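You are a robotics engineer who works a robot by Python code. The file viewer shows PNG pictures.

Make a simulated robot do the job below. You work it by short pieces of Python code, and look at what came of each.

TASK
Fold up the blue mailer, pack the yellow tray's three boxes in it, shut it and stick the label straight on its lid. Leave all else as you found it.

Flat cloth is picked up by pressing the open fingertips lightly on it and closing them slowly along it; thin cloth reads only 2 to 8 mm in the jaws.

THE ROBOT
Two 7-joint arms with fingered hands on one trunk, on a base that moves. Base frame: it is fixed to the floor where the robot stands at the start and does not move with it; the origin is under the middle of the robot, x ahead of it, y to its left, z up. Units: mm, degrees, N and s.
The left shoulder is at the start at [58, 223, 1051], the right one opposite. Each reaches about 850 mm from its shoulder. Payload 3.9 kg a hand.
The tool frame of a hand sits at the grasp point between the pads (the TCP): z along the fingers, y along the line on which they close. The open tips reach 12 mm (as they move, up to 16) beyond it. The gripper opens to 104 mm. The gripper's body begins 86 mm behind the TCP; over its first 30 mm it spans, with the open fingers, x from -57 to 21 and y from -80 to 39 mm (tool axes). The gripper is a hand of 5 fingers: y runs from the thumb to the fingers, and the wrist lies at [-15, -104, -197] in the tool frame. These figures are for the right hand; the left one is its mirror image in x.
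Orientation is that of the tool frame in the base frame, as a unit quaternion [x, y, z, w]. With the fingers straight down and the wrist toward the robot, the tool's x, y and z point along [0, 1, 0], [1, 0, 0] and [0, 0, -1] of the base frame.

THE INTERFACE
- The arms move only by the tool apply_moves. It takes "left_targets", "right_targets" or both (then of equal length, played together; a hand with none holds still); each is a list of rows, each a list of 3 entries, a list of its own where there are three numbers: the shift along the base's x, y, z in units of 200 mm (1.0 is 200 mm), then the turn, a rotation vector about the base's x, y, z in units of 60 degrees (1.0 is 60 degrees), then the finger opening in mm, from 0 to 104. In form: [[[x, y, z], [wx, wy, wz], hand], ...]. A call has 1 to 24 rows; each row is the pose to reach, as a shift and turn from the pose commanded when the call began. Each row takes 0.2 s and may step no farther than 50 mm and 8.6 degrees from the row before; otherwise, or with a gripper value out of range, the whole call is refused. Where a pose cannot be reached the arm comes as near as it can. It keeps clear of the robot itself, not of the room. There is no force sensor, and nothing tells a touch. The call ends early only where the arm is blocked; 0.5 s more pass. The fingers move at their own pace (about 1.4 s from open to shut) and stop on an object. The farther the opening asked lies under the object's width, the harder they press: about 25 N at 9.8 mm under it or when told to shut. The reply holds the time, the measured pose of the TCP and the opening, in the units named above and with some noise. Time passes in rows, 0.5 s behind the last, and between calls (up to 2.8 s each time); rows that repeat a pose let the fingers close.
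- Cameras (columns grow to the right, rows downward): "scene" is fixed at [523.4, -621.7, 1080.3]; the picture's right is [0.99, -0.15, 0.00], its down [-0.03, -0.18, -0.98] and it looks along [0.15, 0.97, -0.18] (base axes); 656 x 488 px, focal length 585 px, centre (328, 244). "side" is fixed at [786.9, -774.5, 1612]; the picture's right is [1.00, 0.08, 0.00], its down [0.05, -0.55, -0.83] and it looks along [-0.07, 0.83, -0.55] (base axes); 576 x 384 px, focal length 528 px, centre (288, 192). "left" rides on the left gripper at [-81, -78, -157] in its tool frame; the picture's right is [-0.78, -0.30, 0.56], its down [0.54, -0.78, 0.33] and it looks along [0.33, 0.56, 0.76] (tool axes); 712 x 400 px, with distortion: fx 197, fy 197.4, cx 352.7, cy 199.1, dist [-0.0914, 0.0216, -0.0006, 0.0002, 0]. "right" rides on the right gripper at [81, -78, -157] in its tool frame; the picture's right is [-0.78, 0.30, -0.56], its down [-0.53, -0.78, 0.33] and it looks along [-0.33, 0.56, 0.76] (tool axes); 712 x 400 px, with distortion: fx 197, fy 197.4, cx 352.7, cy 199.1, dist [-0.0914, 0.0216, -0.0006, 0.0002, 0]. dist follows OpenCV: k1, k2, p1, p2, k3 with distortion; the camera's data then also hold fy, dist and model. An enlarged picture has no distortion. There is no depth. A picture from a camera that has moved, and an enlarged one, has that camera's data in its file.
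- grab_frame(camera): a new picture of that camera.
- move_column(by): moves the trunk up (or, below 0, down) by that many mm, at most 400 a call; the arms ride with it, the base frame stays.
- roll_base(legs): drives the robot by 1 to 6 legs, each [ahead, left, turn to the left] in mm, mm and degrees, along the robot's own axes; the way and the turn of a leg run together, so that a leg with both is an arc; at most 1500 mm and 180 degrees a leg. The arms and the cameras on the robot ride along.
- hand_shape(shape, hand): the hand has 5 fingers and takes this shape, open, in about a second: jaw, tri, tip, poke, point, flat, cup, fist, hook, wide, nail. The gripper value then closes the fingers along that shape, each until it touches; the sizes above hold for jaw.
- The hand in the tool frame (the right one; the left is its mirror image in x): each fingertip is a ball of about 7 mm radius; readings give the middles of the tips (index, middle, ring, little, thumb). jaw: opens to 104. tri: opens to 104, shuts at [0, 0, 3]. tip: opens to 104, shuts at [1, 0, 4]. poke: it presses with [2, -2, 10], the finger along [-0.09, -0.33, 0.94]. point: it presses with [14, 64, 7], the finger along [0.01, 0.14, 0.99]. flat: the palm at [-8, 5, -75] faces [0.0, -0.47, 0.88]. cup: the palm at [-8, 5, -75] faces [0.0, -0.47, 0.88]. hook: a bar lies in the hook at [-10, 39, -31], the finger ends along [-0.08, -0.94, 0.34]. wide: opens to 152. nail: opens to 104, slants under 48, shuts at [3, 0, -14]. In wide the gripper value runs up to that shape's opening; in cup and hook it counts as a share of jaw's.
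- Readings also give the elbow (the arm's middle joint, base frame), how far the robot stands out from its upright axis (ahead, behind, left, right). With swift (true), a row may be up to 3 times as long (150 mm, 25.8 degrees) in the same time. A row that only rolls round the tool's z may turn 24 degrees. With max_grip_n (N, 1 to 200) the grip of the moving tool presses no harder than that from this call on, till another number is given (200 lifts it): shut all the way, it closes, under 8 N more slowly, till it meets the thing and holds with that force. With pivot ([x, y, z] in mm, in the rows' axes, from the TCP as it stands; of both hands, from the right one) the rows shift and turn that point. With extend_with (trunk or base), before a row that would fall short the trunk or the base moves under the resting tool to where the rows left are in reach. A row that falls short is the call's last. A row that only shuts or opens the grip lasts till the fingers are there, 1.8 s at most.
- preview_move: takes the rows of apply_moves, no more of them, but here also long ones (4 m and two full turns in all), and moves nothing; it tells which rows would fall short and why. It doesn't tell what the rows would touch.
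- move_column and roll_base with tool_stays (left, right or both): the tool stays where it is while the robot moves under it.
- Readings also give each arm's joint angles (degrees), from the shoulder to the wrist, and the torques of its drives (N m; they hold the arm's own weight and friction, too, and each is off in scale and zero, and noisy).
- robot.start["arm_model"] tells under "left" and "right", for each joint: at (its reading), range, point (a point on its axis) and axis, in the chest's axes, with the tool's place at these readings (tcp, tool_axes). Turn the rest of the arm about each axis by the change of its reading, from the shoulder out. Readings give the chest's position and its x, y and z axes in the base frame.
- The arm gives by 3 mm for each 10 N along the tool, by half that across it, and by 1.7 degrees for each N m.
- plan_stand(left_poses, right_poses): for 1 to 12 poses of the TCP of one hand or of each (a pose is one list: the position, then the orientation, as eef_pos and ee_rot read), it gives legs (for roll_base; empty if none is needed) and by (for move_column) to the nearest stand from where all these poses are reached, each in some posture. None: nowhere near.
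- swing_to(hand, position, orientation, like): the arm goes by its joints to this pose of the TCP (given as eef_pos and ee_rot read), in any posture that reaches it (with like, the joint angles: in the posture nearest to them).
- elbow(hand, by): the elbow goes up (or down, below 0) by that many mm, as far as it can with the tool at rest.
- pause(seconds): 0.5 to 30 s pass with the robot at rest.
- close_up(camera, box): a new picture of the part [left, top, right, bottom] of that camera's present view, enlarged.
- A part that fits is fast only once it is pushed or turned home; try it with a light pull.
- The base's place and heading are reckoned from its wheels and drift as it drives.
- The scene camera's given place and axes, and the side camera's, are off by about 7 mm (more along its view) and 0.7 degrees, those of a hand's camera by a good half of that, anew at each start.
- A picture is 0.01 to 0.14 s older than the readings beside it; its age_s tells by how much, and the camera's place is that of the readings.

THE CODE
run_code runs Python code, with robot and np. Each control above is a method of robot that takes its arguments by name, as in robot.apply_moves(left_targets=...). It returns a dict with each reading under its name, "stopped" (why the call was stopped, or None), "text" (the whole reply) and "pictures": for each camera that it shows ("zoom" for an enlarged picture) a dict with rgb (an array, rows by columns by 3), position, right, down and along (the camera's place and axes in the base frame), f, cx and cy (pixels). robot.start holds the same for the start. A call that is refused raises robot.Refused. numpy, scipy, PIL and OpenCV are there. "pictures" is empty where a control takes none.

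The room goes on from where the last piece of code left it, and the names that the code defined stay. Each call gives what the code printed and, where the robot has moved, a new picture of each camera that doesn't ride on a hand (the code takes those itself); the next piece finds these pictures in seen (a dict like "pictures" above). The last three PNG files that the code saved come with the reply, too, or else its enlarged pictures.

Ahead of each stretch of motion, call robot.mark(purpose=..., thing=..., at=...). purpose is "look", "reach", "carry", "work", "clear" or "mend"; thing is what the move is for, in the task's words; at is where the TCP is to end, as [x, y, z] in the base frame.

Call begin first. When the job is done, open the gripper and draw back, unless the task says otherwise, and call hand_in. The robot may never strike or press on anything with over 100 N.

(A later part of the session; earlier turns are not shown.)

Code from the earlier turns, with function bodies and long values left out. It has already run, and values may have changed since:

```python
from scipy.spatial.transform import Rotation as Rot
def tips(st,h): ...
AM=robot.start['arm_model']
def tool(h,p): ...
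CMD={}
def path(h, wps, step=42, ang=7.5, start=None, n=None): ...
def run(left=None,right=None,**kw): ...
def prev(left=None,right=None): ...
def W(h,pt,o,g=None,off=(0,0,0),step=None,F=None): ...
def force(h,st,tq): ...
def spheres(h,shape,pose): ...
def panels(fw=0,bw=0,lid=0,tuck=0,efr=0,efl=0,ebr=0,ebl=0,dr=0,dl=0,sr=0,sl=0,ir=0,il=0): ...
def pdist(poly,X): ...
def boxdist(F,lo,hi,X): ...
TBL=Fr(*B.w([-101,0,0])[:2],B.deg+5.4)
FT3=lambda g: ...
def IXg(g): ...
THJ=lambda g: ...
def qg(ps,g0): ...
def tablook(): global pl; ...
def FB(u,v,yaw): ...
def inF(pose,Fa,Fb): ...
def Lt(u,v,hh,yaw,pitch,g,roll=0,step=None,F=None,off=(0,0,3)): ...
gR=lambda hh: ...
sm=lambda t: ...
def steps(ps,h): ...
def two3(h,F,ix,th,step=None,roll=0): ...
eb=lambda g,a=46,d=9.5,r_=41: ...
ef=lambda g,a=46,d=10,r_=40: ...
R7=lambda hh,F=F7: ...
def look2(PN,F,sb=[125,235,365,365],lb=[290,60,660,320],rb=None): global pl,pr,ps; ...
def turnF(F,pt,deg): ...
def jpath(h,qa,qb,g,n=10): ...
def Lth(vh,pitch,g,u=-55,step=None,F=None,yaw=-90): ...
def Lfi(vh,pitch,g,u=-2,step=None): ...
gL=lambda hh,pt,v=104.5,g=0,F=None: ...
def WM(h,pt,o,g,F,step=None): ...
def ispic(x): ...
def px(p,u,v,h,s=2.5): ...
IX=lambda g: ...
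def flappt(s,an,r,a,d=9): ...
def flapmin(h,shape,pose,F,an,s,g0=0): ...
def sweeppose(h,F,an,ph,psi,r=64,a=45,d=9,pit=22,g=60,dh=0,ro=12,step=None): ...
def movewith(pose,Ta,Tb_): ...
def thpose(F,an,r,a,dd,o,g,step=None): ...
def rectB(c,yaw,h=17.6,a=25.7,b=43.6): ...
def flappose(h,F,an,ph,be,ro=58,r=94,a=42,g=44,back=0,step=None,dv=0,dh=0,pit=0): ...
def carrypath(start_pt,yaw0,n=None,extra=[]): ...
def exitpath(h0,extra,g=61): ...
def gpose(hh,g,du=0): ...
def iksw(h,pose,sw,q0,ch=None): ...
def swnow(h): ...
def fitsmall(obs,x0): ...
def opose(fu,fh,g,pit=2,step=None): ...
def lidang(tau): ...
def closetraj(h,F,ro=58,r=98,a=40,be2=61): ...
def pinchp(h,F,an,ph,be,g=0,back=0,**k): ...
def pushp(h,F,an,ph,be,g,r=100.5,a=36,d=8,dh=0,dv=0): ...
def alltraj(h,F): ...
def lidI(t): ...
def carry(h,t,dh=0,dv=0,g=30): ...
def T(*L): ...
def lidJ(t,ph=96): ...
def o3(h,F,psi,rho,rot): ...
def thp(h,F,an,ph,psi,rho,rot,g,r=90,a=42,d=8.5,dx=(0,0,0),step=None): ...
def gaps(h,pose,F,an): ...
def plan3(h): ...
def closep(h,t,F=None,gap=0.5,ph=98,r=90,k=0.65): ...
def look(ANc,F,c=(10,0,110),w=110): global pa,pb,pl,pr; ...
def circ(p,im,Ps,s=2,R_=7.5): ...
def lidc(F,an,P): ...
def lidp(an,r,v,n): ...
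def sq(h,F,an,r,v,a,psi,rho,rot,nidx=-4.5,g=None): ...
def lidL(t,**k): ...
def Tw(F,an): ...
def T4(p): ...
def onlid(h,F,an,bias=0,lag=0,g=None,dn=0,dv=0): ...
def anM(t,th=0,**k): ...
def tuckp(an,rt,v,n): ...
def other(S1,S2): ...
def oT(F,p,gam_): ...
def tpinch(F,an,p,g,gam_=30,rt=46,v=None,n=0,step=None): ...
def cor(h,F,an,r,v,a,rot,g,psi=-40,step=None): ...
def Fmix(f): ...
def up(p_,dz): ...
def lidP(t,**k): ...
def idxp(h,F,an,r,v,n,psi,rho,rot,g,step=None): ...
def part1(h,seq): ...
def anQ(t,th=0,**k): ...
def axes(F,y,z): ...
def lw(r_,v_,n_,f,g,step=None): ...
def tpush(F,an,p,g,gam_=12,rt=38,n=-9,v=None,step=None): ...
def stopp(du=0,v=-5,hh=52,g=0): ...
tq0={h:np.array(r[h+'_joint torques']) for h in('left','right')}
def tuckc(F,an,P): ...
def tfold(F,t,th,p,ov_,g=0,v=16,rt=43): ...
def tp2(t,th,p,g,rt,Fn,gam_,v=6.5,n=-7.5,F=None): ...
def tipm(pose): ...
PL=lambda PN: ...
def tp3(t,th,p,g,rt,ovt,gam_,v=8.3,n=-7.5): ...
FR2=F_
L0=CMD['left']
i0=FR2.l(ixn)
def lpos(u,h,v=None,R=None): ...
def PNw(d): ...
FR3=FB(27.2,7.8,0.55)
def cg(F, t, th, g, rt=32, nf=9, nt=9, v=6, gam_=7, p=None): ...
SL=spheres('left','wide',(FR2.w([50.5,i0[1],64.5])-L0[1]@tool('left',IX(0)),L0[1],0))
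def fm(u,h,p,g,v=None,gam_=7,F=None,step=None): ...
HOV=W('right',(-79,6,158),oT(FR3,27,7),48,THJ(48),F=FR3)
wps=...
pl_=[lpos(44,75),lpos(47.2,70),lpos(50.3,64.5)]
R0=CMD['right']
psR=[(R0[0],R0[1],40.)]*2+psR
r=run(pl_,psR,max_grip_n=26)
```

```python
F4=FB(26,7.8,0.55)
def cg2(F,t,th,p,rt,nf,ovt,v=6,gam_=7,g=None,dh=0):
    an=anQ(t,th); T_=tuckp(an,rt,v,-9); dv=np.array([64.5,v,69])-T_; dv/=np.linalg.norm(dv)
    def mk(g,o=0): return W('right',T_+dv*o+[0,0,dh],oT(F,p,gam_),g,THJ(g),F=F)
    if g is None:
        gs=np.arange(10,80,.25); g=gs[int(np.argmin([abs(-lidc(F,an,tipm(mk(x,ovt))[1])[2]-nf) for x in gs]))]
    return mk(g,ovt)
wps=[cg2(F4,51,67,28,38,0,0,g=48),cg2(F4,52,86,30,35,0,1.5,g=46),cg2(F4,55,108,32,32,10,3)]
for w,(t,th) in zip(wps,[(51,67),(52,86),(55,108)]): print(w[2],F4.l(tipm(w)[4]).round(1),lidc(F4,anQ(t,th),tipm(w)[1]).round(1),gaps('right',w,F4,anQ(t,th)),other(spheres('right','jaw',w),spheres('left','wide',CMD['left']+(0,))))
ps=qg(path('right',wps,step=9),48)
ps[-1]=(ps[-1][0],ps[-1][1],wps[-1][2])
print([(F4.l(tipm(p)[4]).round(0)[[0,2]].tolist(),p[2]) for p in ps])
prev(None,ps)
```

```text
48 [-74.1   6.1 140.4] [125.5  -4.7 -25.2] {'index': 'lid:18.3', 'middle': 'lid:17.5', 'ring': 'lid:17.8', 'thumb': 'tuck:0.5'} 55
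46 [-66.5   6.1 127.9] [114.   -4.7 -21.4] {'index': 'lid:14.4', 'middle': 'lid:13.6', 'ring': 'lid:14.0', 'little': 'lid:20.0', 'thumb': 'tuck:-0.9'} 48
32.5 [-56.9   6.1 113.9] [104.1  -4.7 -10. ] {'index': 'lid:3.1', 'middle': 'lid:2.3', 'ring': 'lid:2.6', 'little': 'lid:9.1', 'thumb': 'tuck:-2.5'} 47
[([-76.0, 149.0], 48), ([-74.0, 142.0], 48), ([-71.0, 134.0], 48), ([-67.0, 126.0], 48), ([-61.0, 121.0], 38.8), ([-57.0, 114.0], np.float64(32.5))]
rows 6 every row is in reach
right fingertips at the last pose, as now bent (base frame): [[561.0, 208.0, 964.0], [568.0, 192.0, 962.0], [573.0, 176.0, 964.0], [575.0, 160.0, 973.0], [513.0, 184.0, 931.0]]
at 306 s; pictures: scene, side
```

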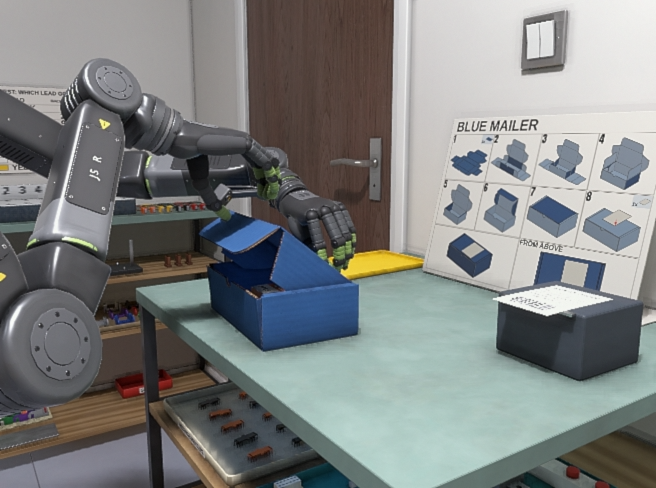

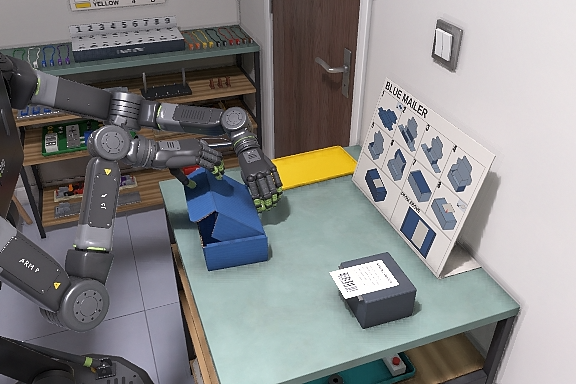

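```python
ps=[(p[0],p[1],g) for p,g in zip(ps,[48,48,48,44.5,38.8,32.5])]
robot.mark(purpose='work',thing="the blue mailer's tuck flap",at=ps[-1][0].round(0).tolist())
r=run(None,ps,max_grip_n=26)
print(force('right',r,tq0['right']),force('left',r,tq0['left']))
an=anQ(55,108)
print(np.array(r['right_fingertips']).round(1))
print([F4.l(P).round(1) for P in tips(r,'left')[:1]],[lidc(F4,an,P).round(1) for P in tips(r,'right')[:4]],tuckc(F4,an,tips(r,'right')[4]))
look(an,F4,c=(-15,0,100),w=95)
```

```text
rows 6
right tcp [-13.9  12.5 132.7] err [-2.2 -0.7  3.7] rot [ 0.  -0.1  0.2] grip 29.2 q [26, 9, -52, 122, -25, -80, 52] elb [-314. -258.   73.]
[-11.   -1.5   4. ] [ 2.8 -0.4  0.2]
[[  5.5  19.4   2.9]
 [-10.8  21.    3.3]
 [-28.3  19.1  -0.1]
 [-42.8  21.3 -11.6]
 [  1.2 -15.7   1.8]]
[array([72.5,  3.1, 62.4])] [array([112.5,  11. ,  -9.4]), array([109.6,  -5.1, -10. ]), array([111.4, -22.9,  -8.7]), array([119.4, -38.7, -14.6])] [22.6  6.5 -3.8]
at 308 s; pictures: scene, side, a.png, b.png, c.png
```

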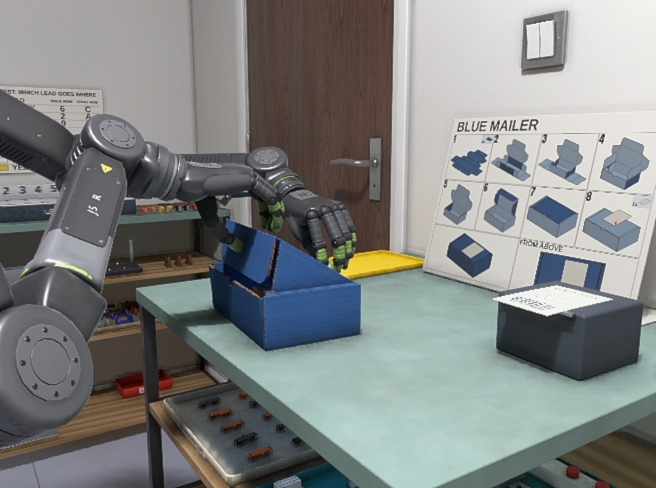

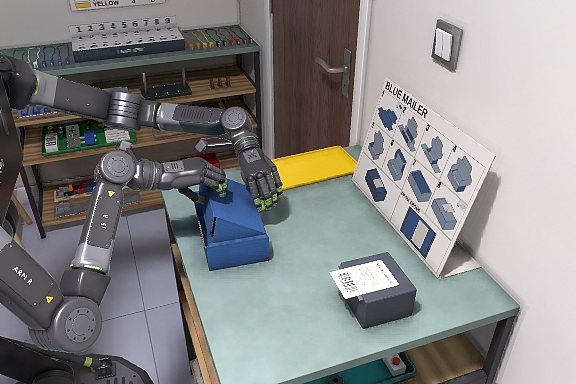

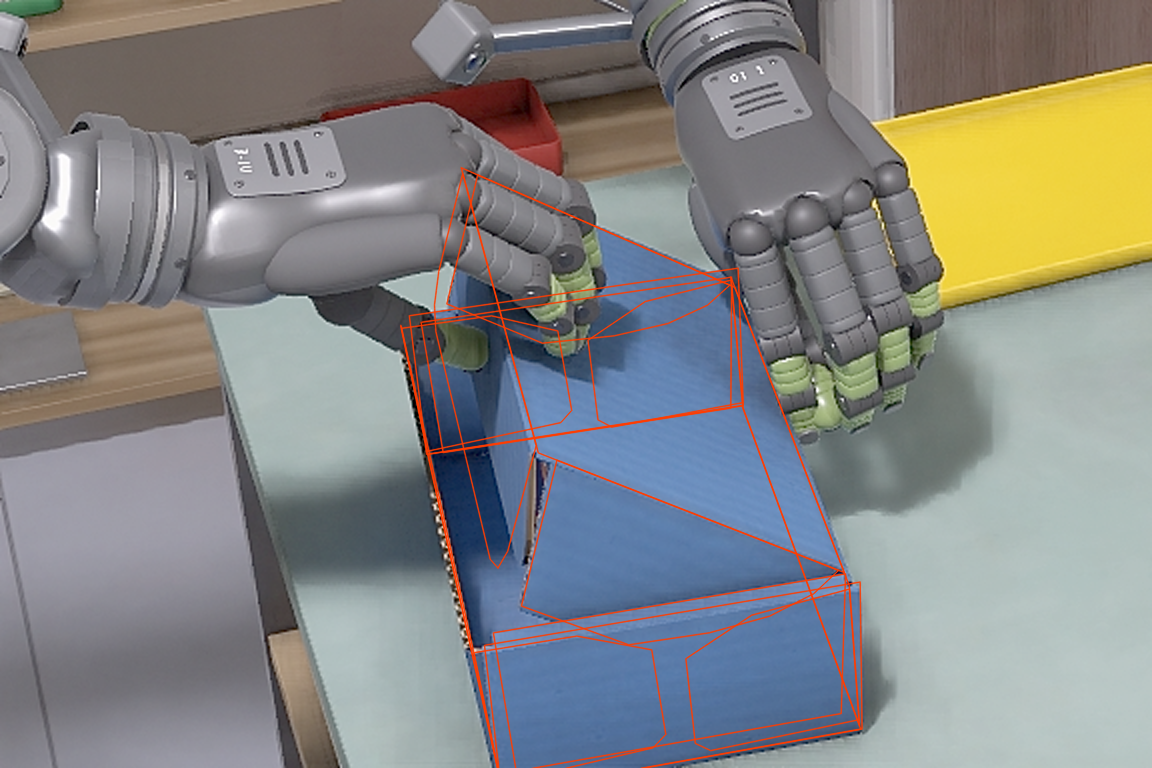

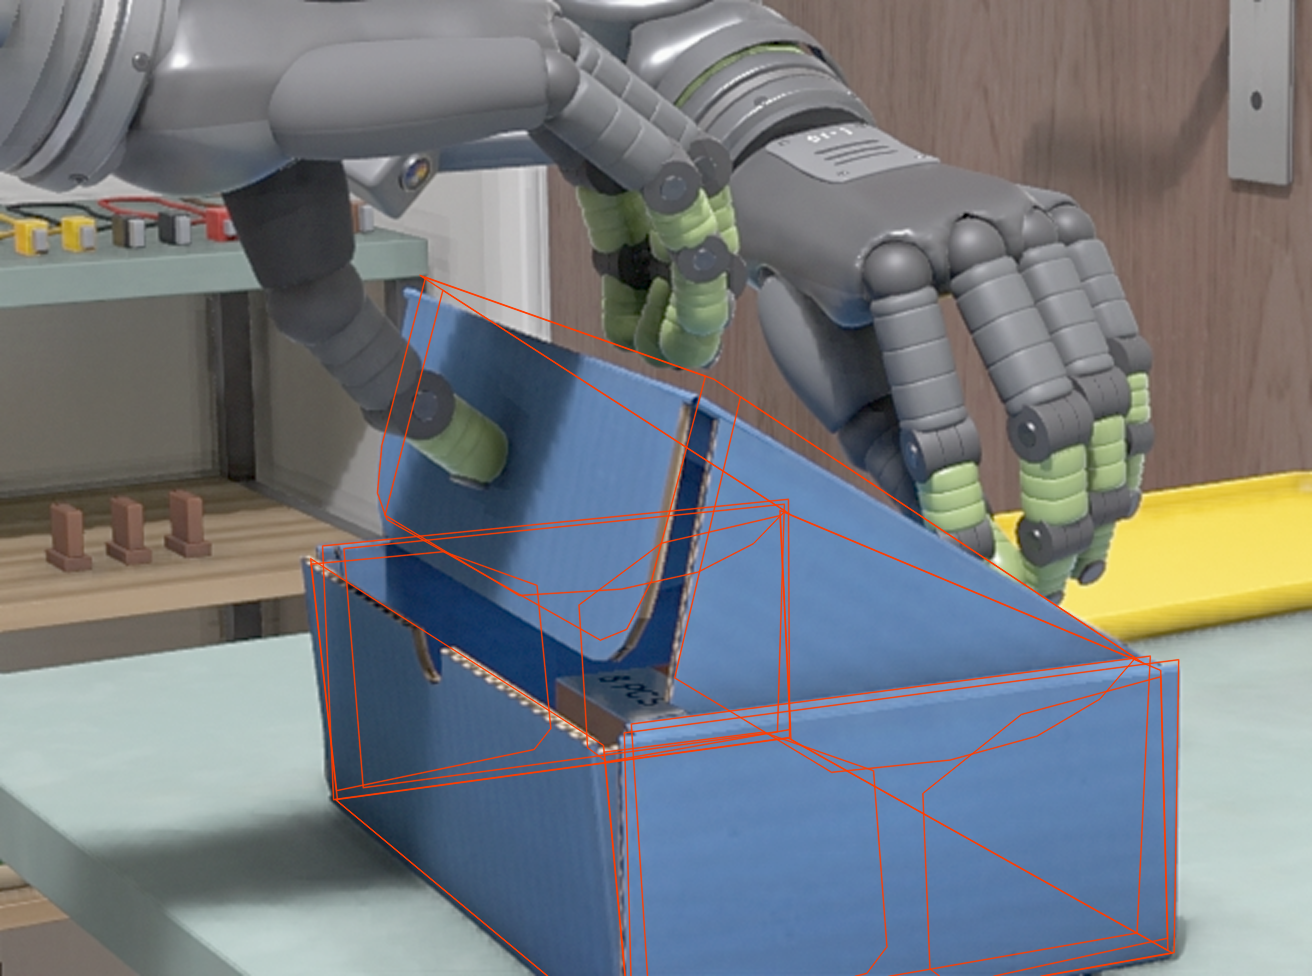

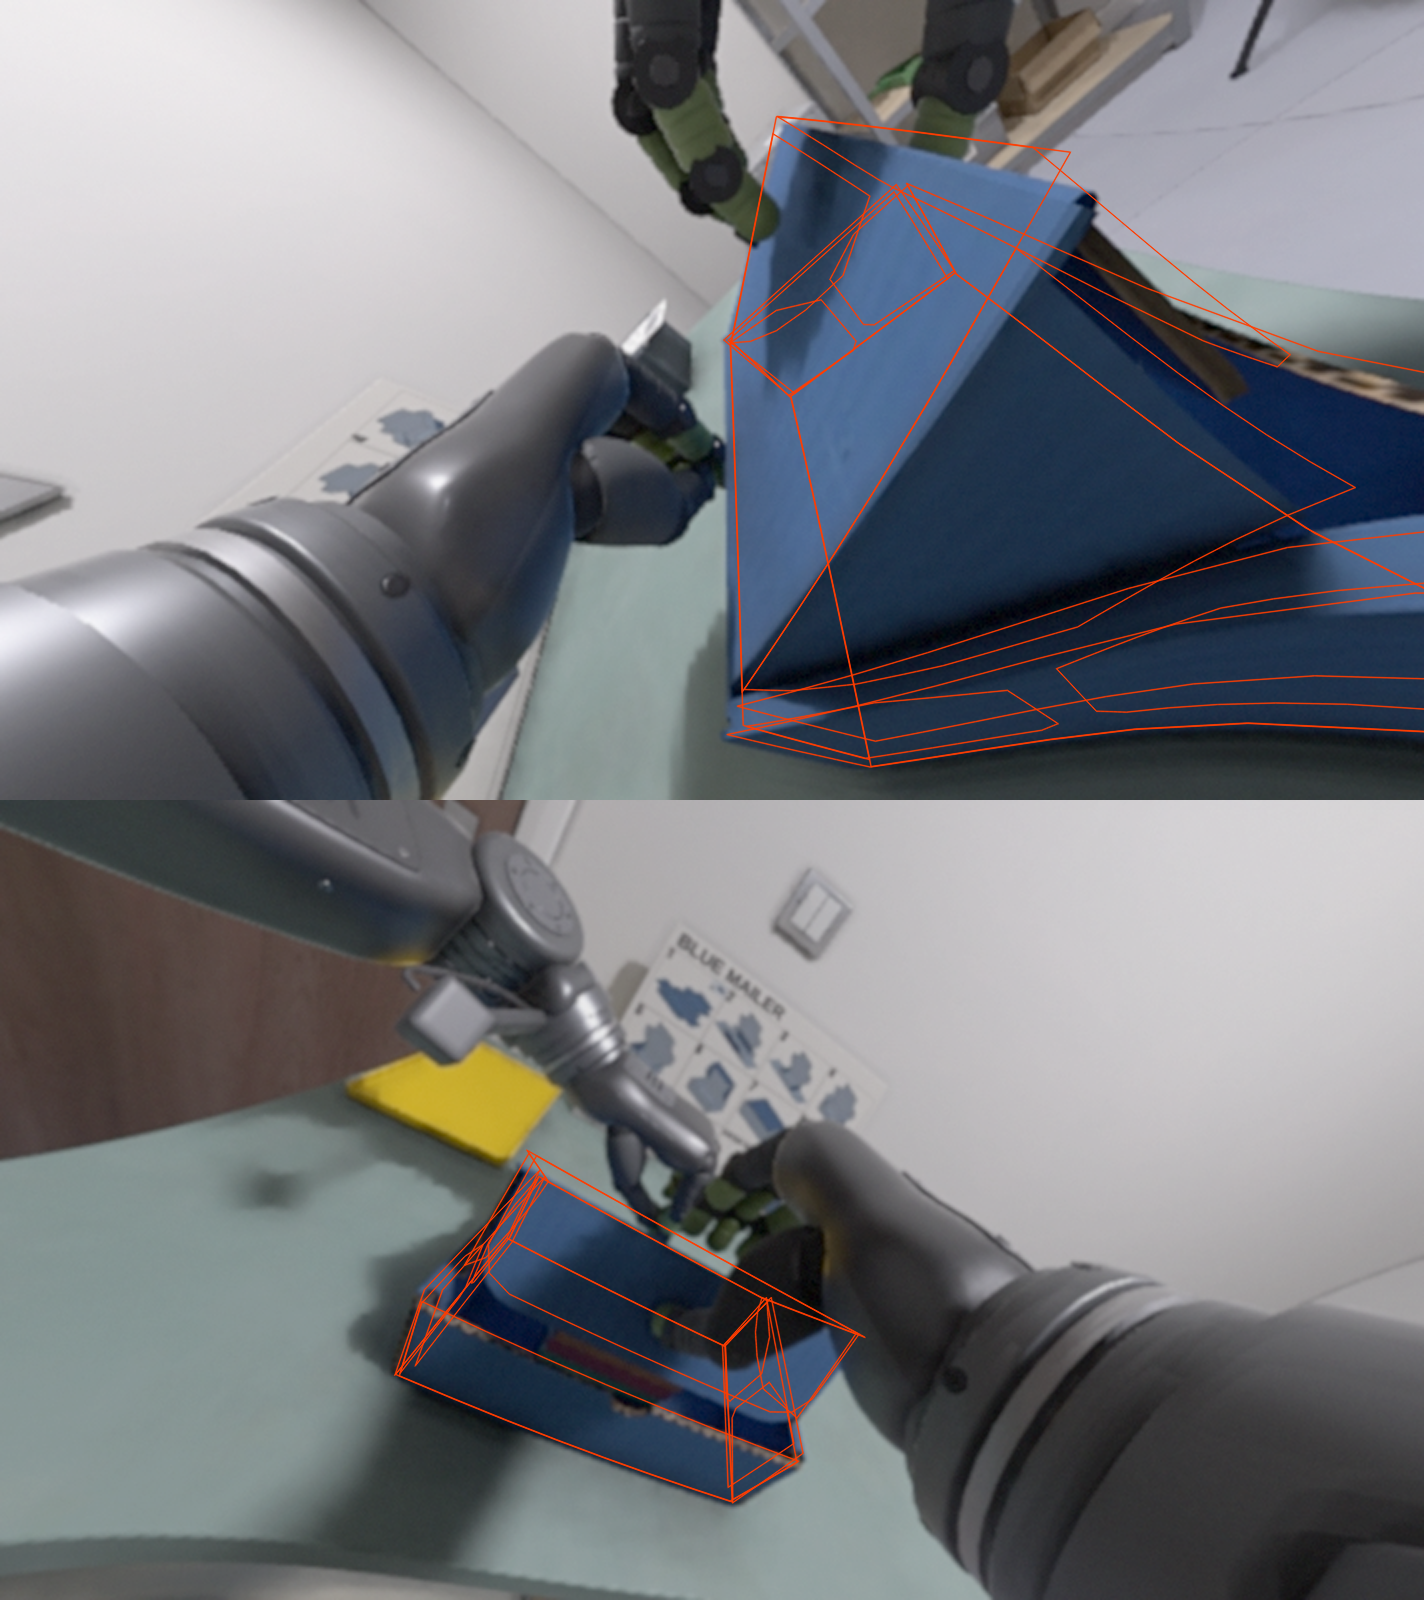

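```python
r=robot.grab_frame(camera='right'); print([k for k in r.keys()])
if 'right_fingertips' in r:
    print(r['right_grip_width'],np.array(r['right_fingertips']).round(1)); print([F4.l(P).round(1) for P in tips(r,'right')])
look(anQ(58,109),F4,c=(-25,0,100),w=75)
```

```text
['stopped', 'text', 'taken', 'pictures']
at 308 s; pictures: a.png, b.png, c.png
```

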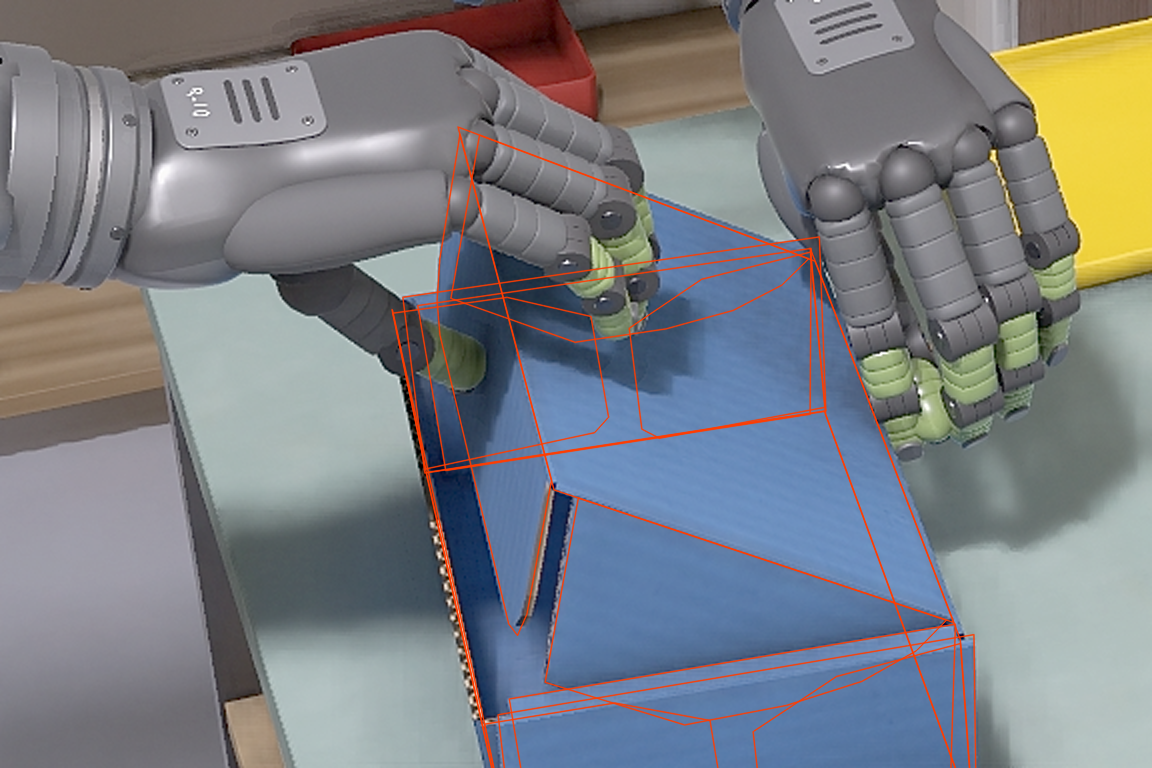

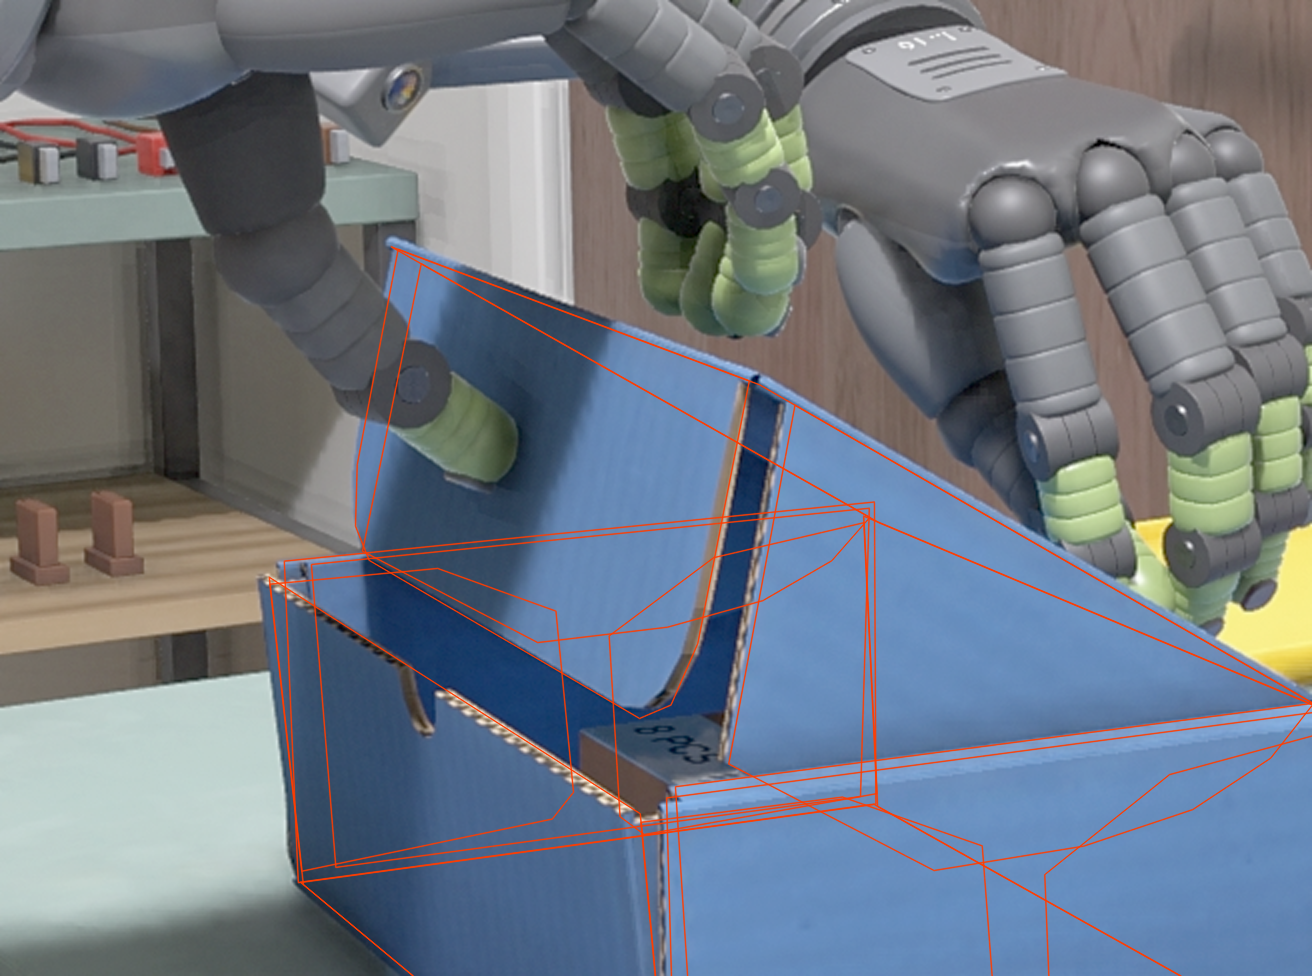

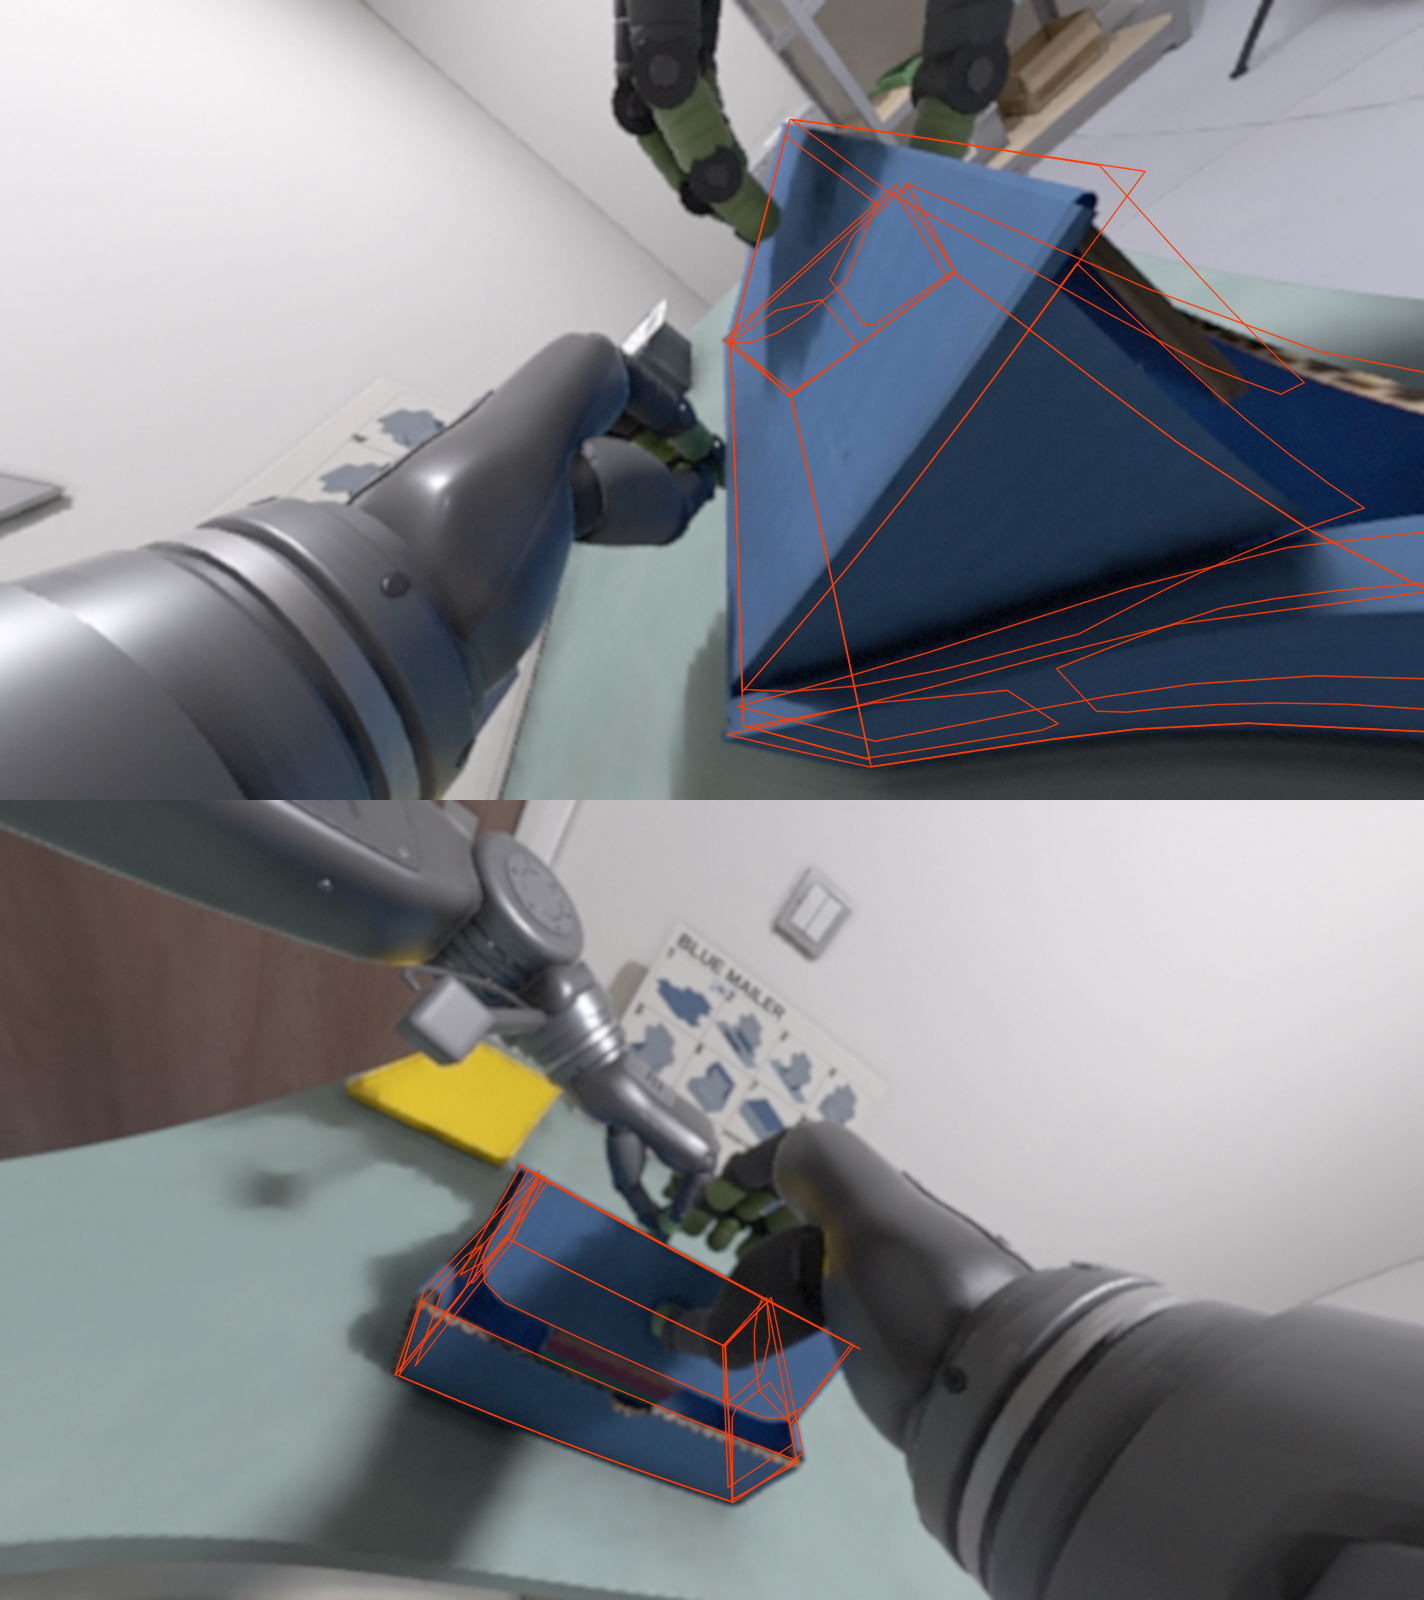

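```python
def hrot(pose,F,a,g):
    c=F.w([64.5,0,69]); Q=F.R@Rot.from_euler('y',-a,degrees=True).as_matrix()@F.R.T
    return (c+Q@(pose[0]-c),Q@pose[1],g)
ps=[hrot(CMD['right'],F4,a,32.5) for a in(3.5,7.5,11.5,14.5)]
print([F4.l(tipm(p)[4]).round(0) for p in ps])
robot.mark(purpose='work',thing="the blue mailer's lid",at=ps[-1][0].round(0).tolist())
r=run(None,ps,max_grip_n=26)
an=anQ(72,109)
print(np.array(r['right_fingertips']).round(1),force('left',r,tq0['left']))
print([F4.l(P).round(1) for P in tips(r,'right')],[lidc(F4,an,P).round(1) for P in tips(r,'right')[:4]],tuckc(F4,an,tips(r,'right')[4]))
look(an,F4,c=(-25,0,80),w=85)
```

```text
[array([-59.,   6., 106.]), array([-62.,   6.,  98.]), array([-63.,   6.,  89.]), array([-64.,   6.,  82.])]
rows 4
right tcp [-25.9  11.3 103.1] err [-2.4 -1.8  1.6] rot [-0.2  0.2  0.2] grip 32.3 q [18, 15, -59, 118, -48, -66, 66] elb [-356. -290.   65.]
[[  5.6  23.3   3.3]
 [-11.2  24.    4.2]
 [-29.   24.7  -0.6]
 [-43.5  26.  -12. ]
 [  0.7 -23.    3.1]] [ 2.2 -0.2  0.5]
[array([-33.9,  10.1, 118.1]), array([-31.3,  -6.5, 116.7]), array([-32.6, -24.7, 119. ]), array([-38.6, -40.5, 126.6]), array([-65.6,   5. ,  84.4])] [array([108.7,  10.1, -16.4]), array([105.7,  -6.5, -15.8]), array([107.7, -24.7, -17.6]), array([115.7, -40.5, -23. ])] [24.6  5.  -6.8]
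at 310 s; pictures: scene, side, a.png, b.png, c.png
```

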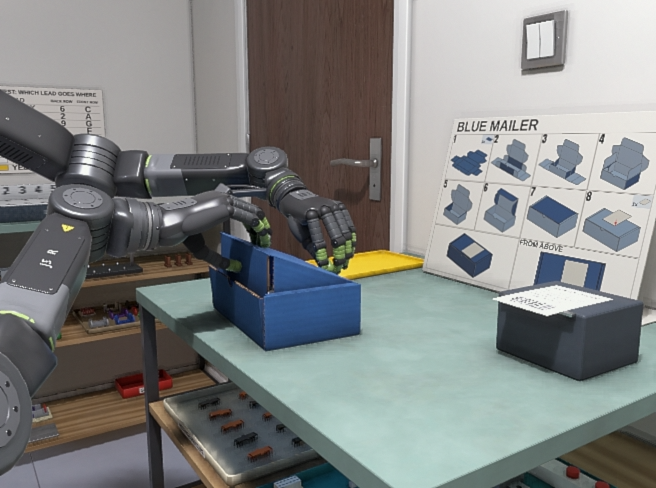

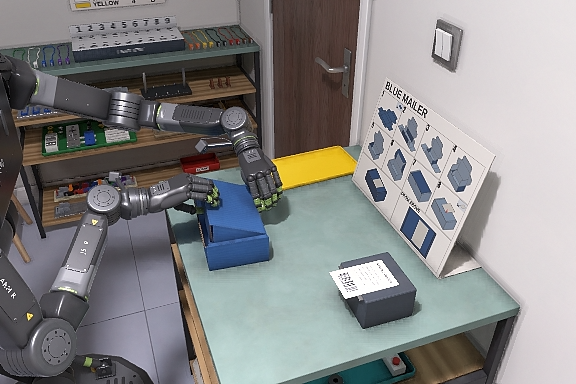

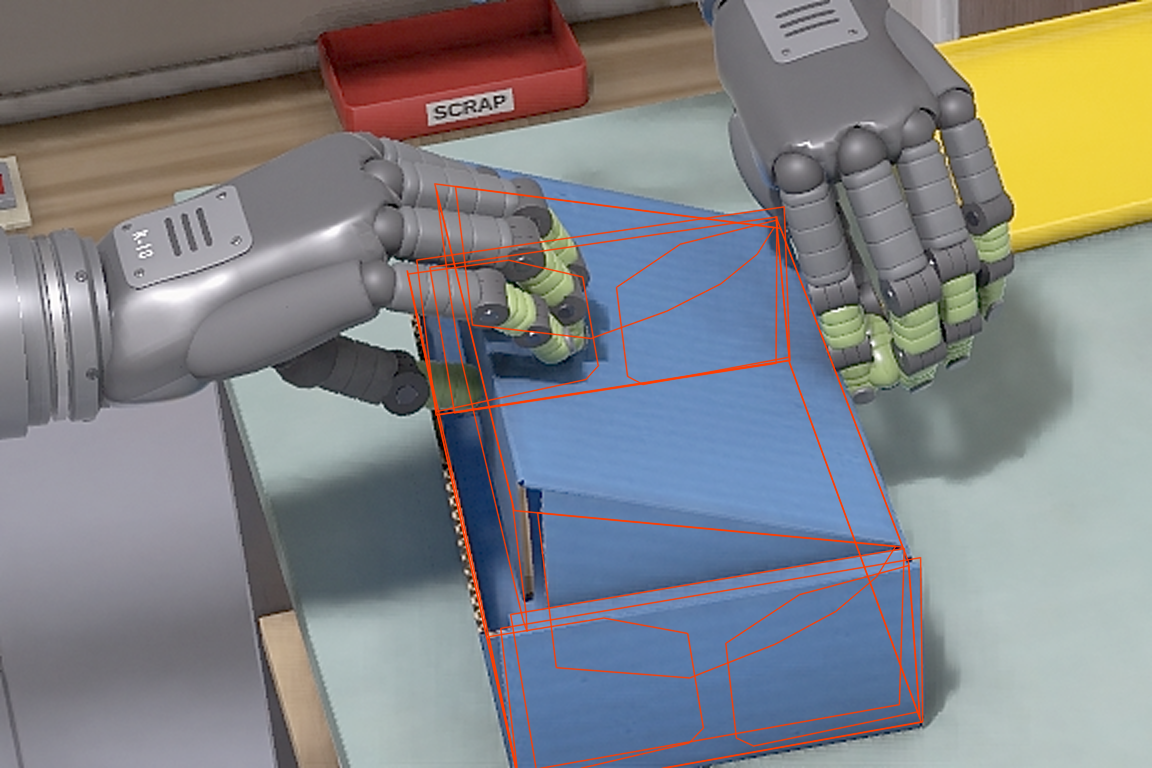

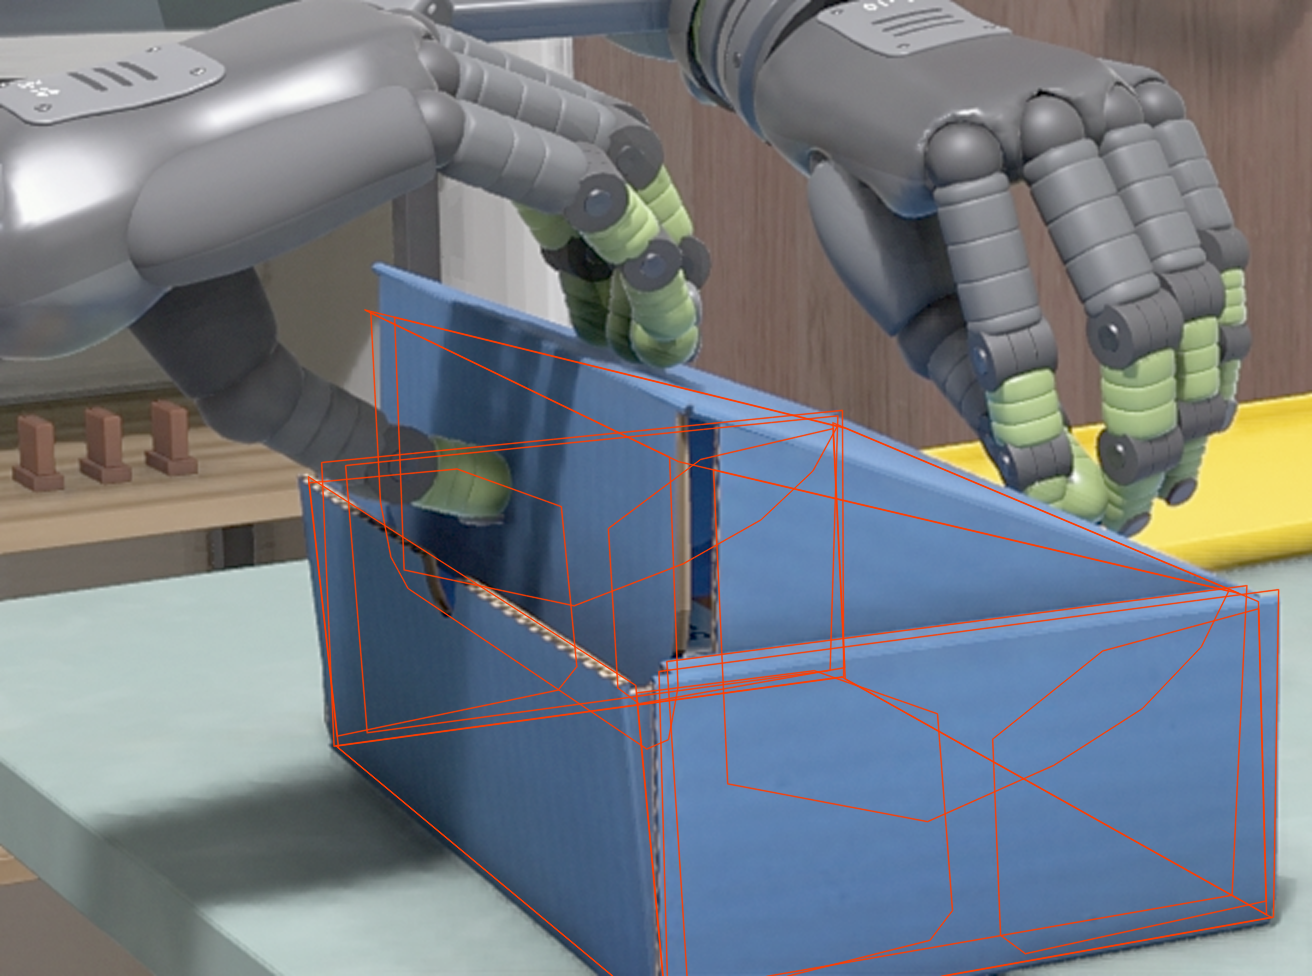

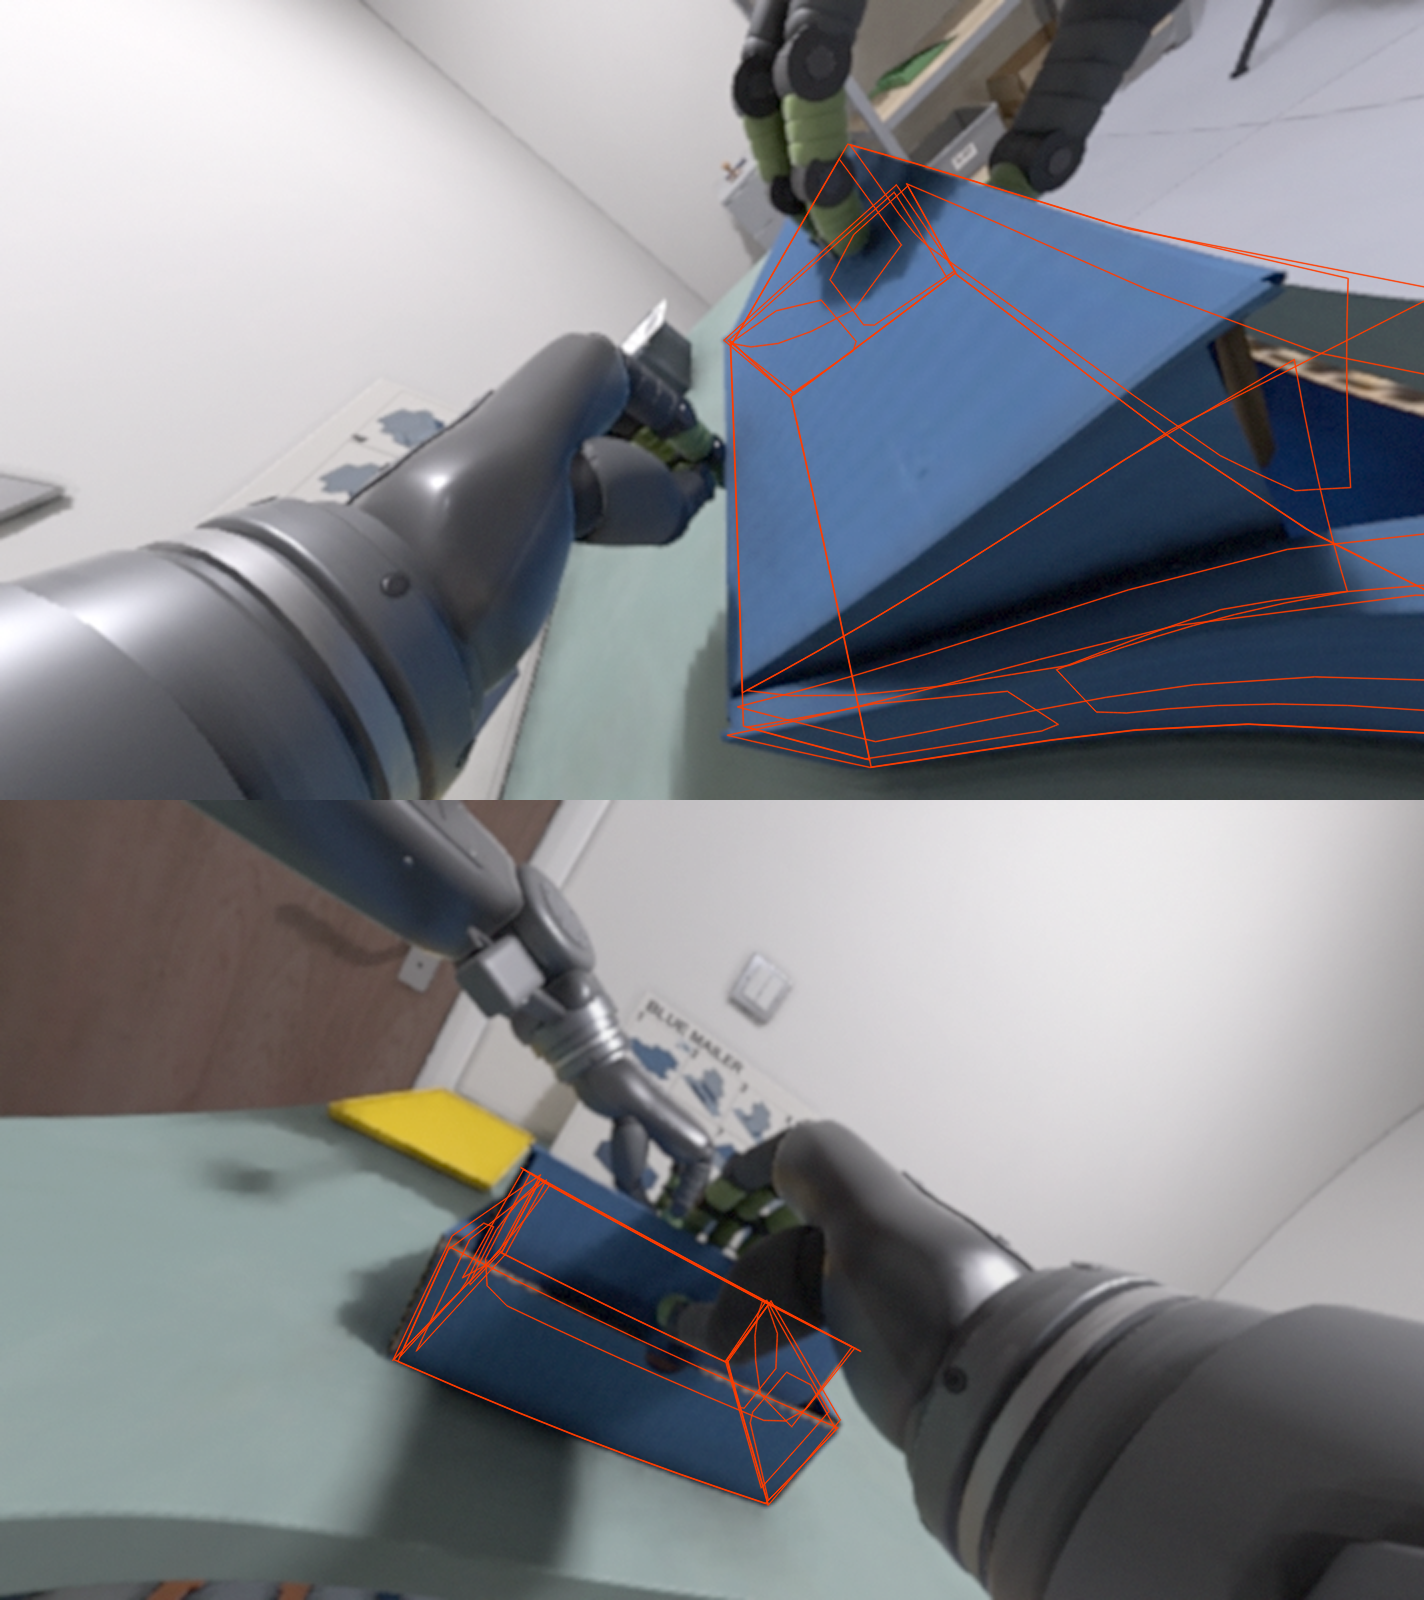

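```python
def lp(t,r_,p,g,dh=0,v=-4.7): return W('right',lidp(anQ(t),r_,v,-8.5)+[0,0,dh-1.2],oT(F4,p,7),g,FT3(g),F=F4)
print(lidc(F4,anQ(67.5),tipm(CMD['right']+(32.5,))[1]))
SEQ=[(68,105,40,42),(69,104.3,33.5,53),(72,103.7,30,62),(77,103,30,62),(82.5,102.3,30,62),(87.5,101.7,30,62),(91.5,101,30,62)]
ps=[lp(*a) for a in SEQ]; ps[-1]=up(ps[-1],-3)
for a,p in zip(SEQ,ps):
    S=spheres('right','jaw',p); X=F4.l(S['thumb'][:,:3]); PN=panels(**anQ(a[0],100))
    print(a,F4.l(tipm(p)[1]).round(0),F4.l(tipm(p)[4]).round(0),'thumb-front',round((pdist(PN['front'],X)-S['thumb'][:,3]-1.5).min(),1),'tbl',round(min((boxdist(TBL,(0,-360,-25),(600,300,0),x[:,:3])-x[:,3]).min() for x in S.values())),'L',other(S,spheres('left','wide',CMD['left']+(0,))))
print(steps(ps,'right')); prev(None,ps)
```

```text
[104.4  -4.7  -6.3]
(68, 105, 40, 42) [-30.  -5. 115.] [-75.   6.  80.] thumb-front 3.5 tbl 73 L 67
(69, 104.3, 33.5, 53) [-30.  -5. 113.] [-88.   6.  78.] thumb-front 10.2 tbl 71 L 66
(72, 103.7, 30, 62) [-32.  -5. 108.] [-100.    6.   72.] thumb-front 19.4 tbl 65 L 69
(77, 103, 30, 62) [-34.  -5.  99.] [-102.    6.   63.] thumb-front 22.0 tbl 56 L 74
(82.5, 102.3, 30, 62) [-36.  -5.  89.] [-104.    6.   53.] thumb-front 24.6 tbl 46 L 78
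(87.5, 101.7, 30, 62) [-37.  -5.  81.] [-105.    6.   45.] thumb-front 26.1 tbl 37 L 82
(91.5, 101, 30, 62) [-37.  -5.  70.] [-105.    6.   34.] thumb-front 26.8 tbl 27 L 84
(np.float64(10.074884573236861), np.float64(6.5))
rows 7 every row is in reach
right fingertips at the last pose, as now bent (base frame): [[522.0, 194.0, 886.0], [530.0, 179.0, 885.0], [535.0, 162.0, 886.0], [537.0, 145.0, 896.0], [487.0, 174.0, 863.0]]
at 310 s; pictures: scene, side
```

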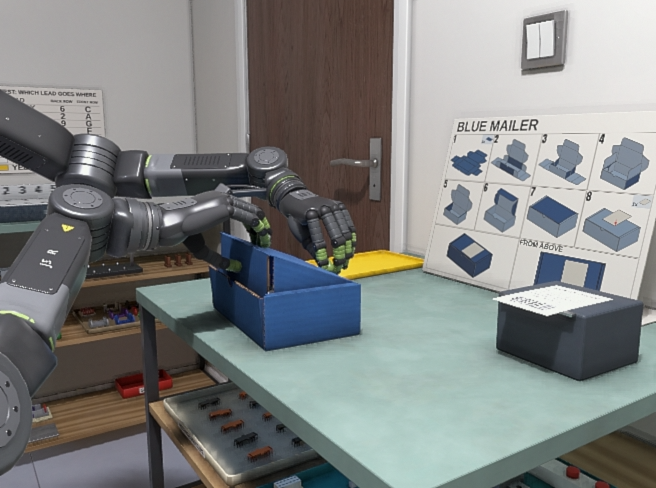

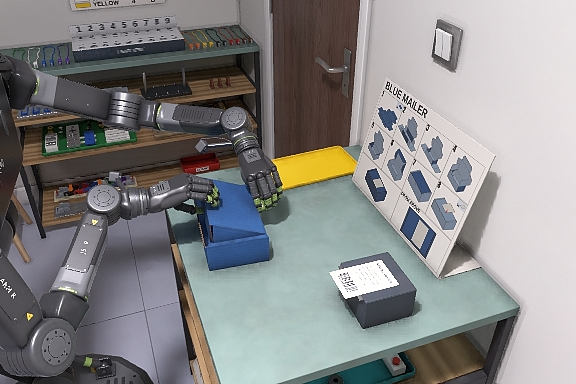

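```python
robot.mark(purpose='work',thing="the blue mailer's lid",at=ps[-1][0].round(0).tolist())
r=run(None,ps,max_grip_n=26)
an=anQ(90,92)
print(np.array(r['right_fingertips']).round(1),force('left',r,tq0['left']),force('right',r,tq0['right']))
print([F4.l(P).round(1) for P in tips(r,'right')])
look(an,F4,c=(-10,0,60),w=85)
```

```text
rows 7
right tcp [-47.9  12.   58.3] err [-1.3 -0.8  2.2] rot [-0.   0.   0.2] grip 64.8 q [16, 12, -56, 120, -33, -74, 58] elb [-364. -277.   59.]
[[  5.9  38.2   3.5]
 [-11.1  41.8   3.7]
 [-26.9  39.5   0.8]
 [-42.6  41.2 -11.8]
 [  0.2 -38.9   2.5]] [-0.3 -0.3  0.7] [0.4 0.1 3.6]
[array([-39.4,  11.3,  75. ]), array([-35.1,  -5.5,  74.8]), array([-37.6, -21.6,  74.5]), array([-41.3, -38.7,  84.6]), array([-106.4,    5.3,   36.7])]
at 312 s; pictures: scene, side, a.png, b.png, c.png
```

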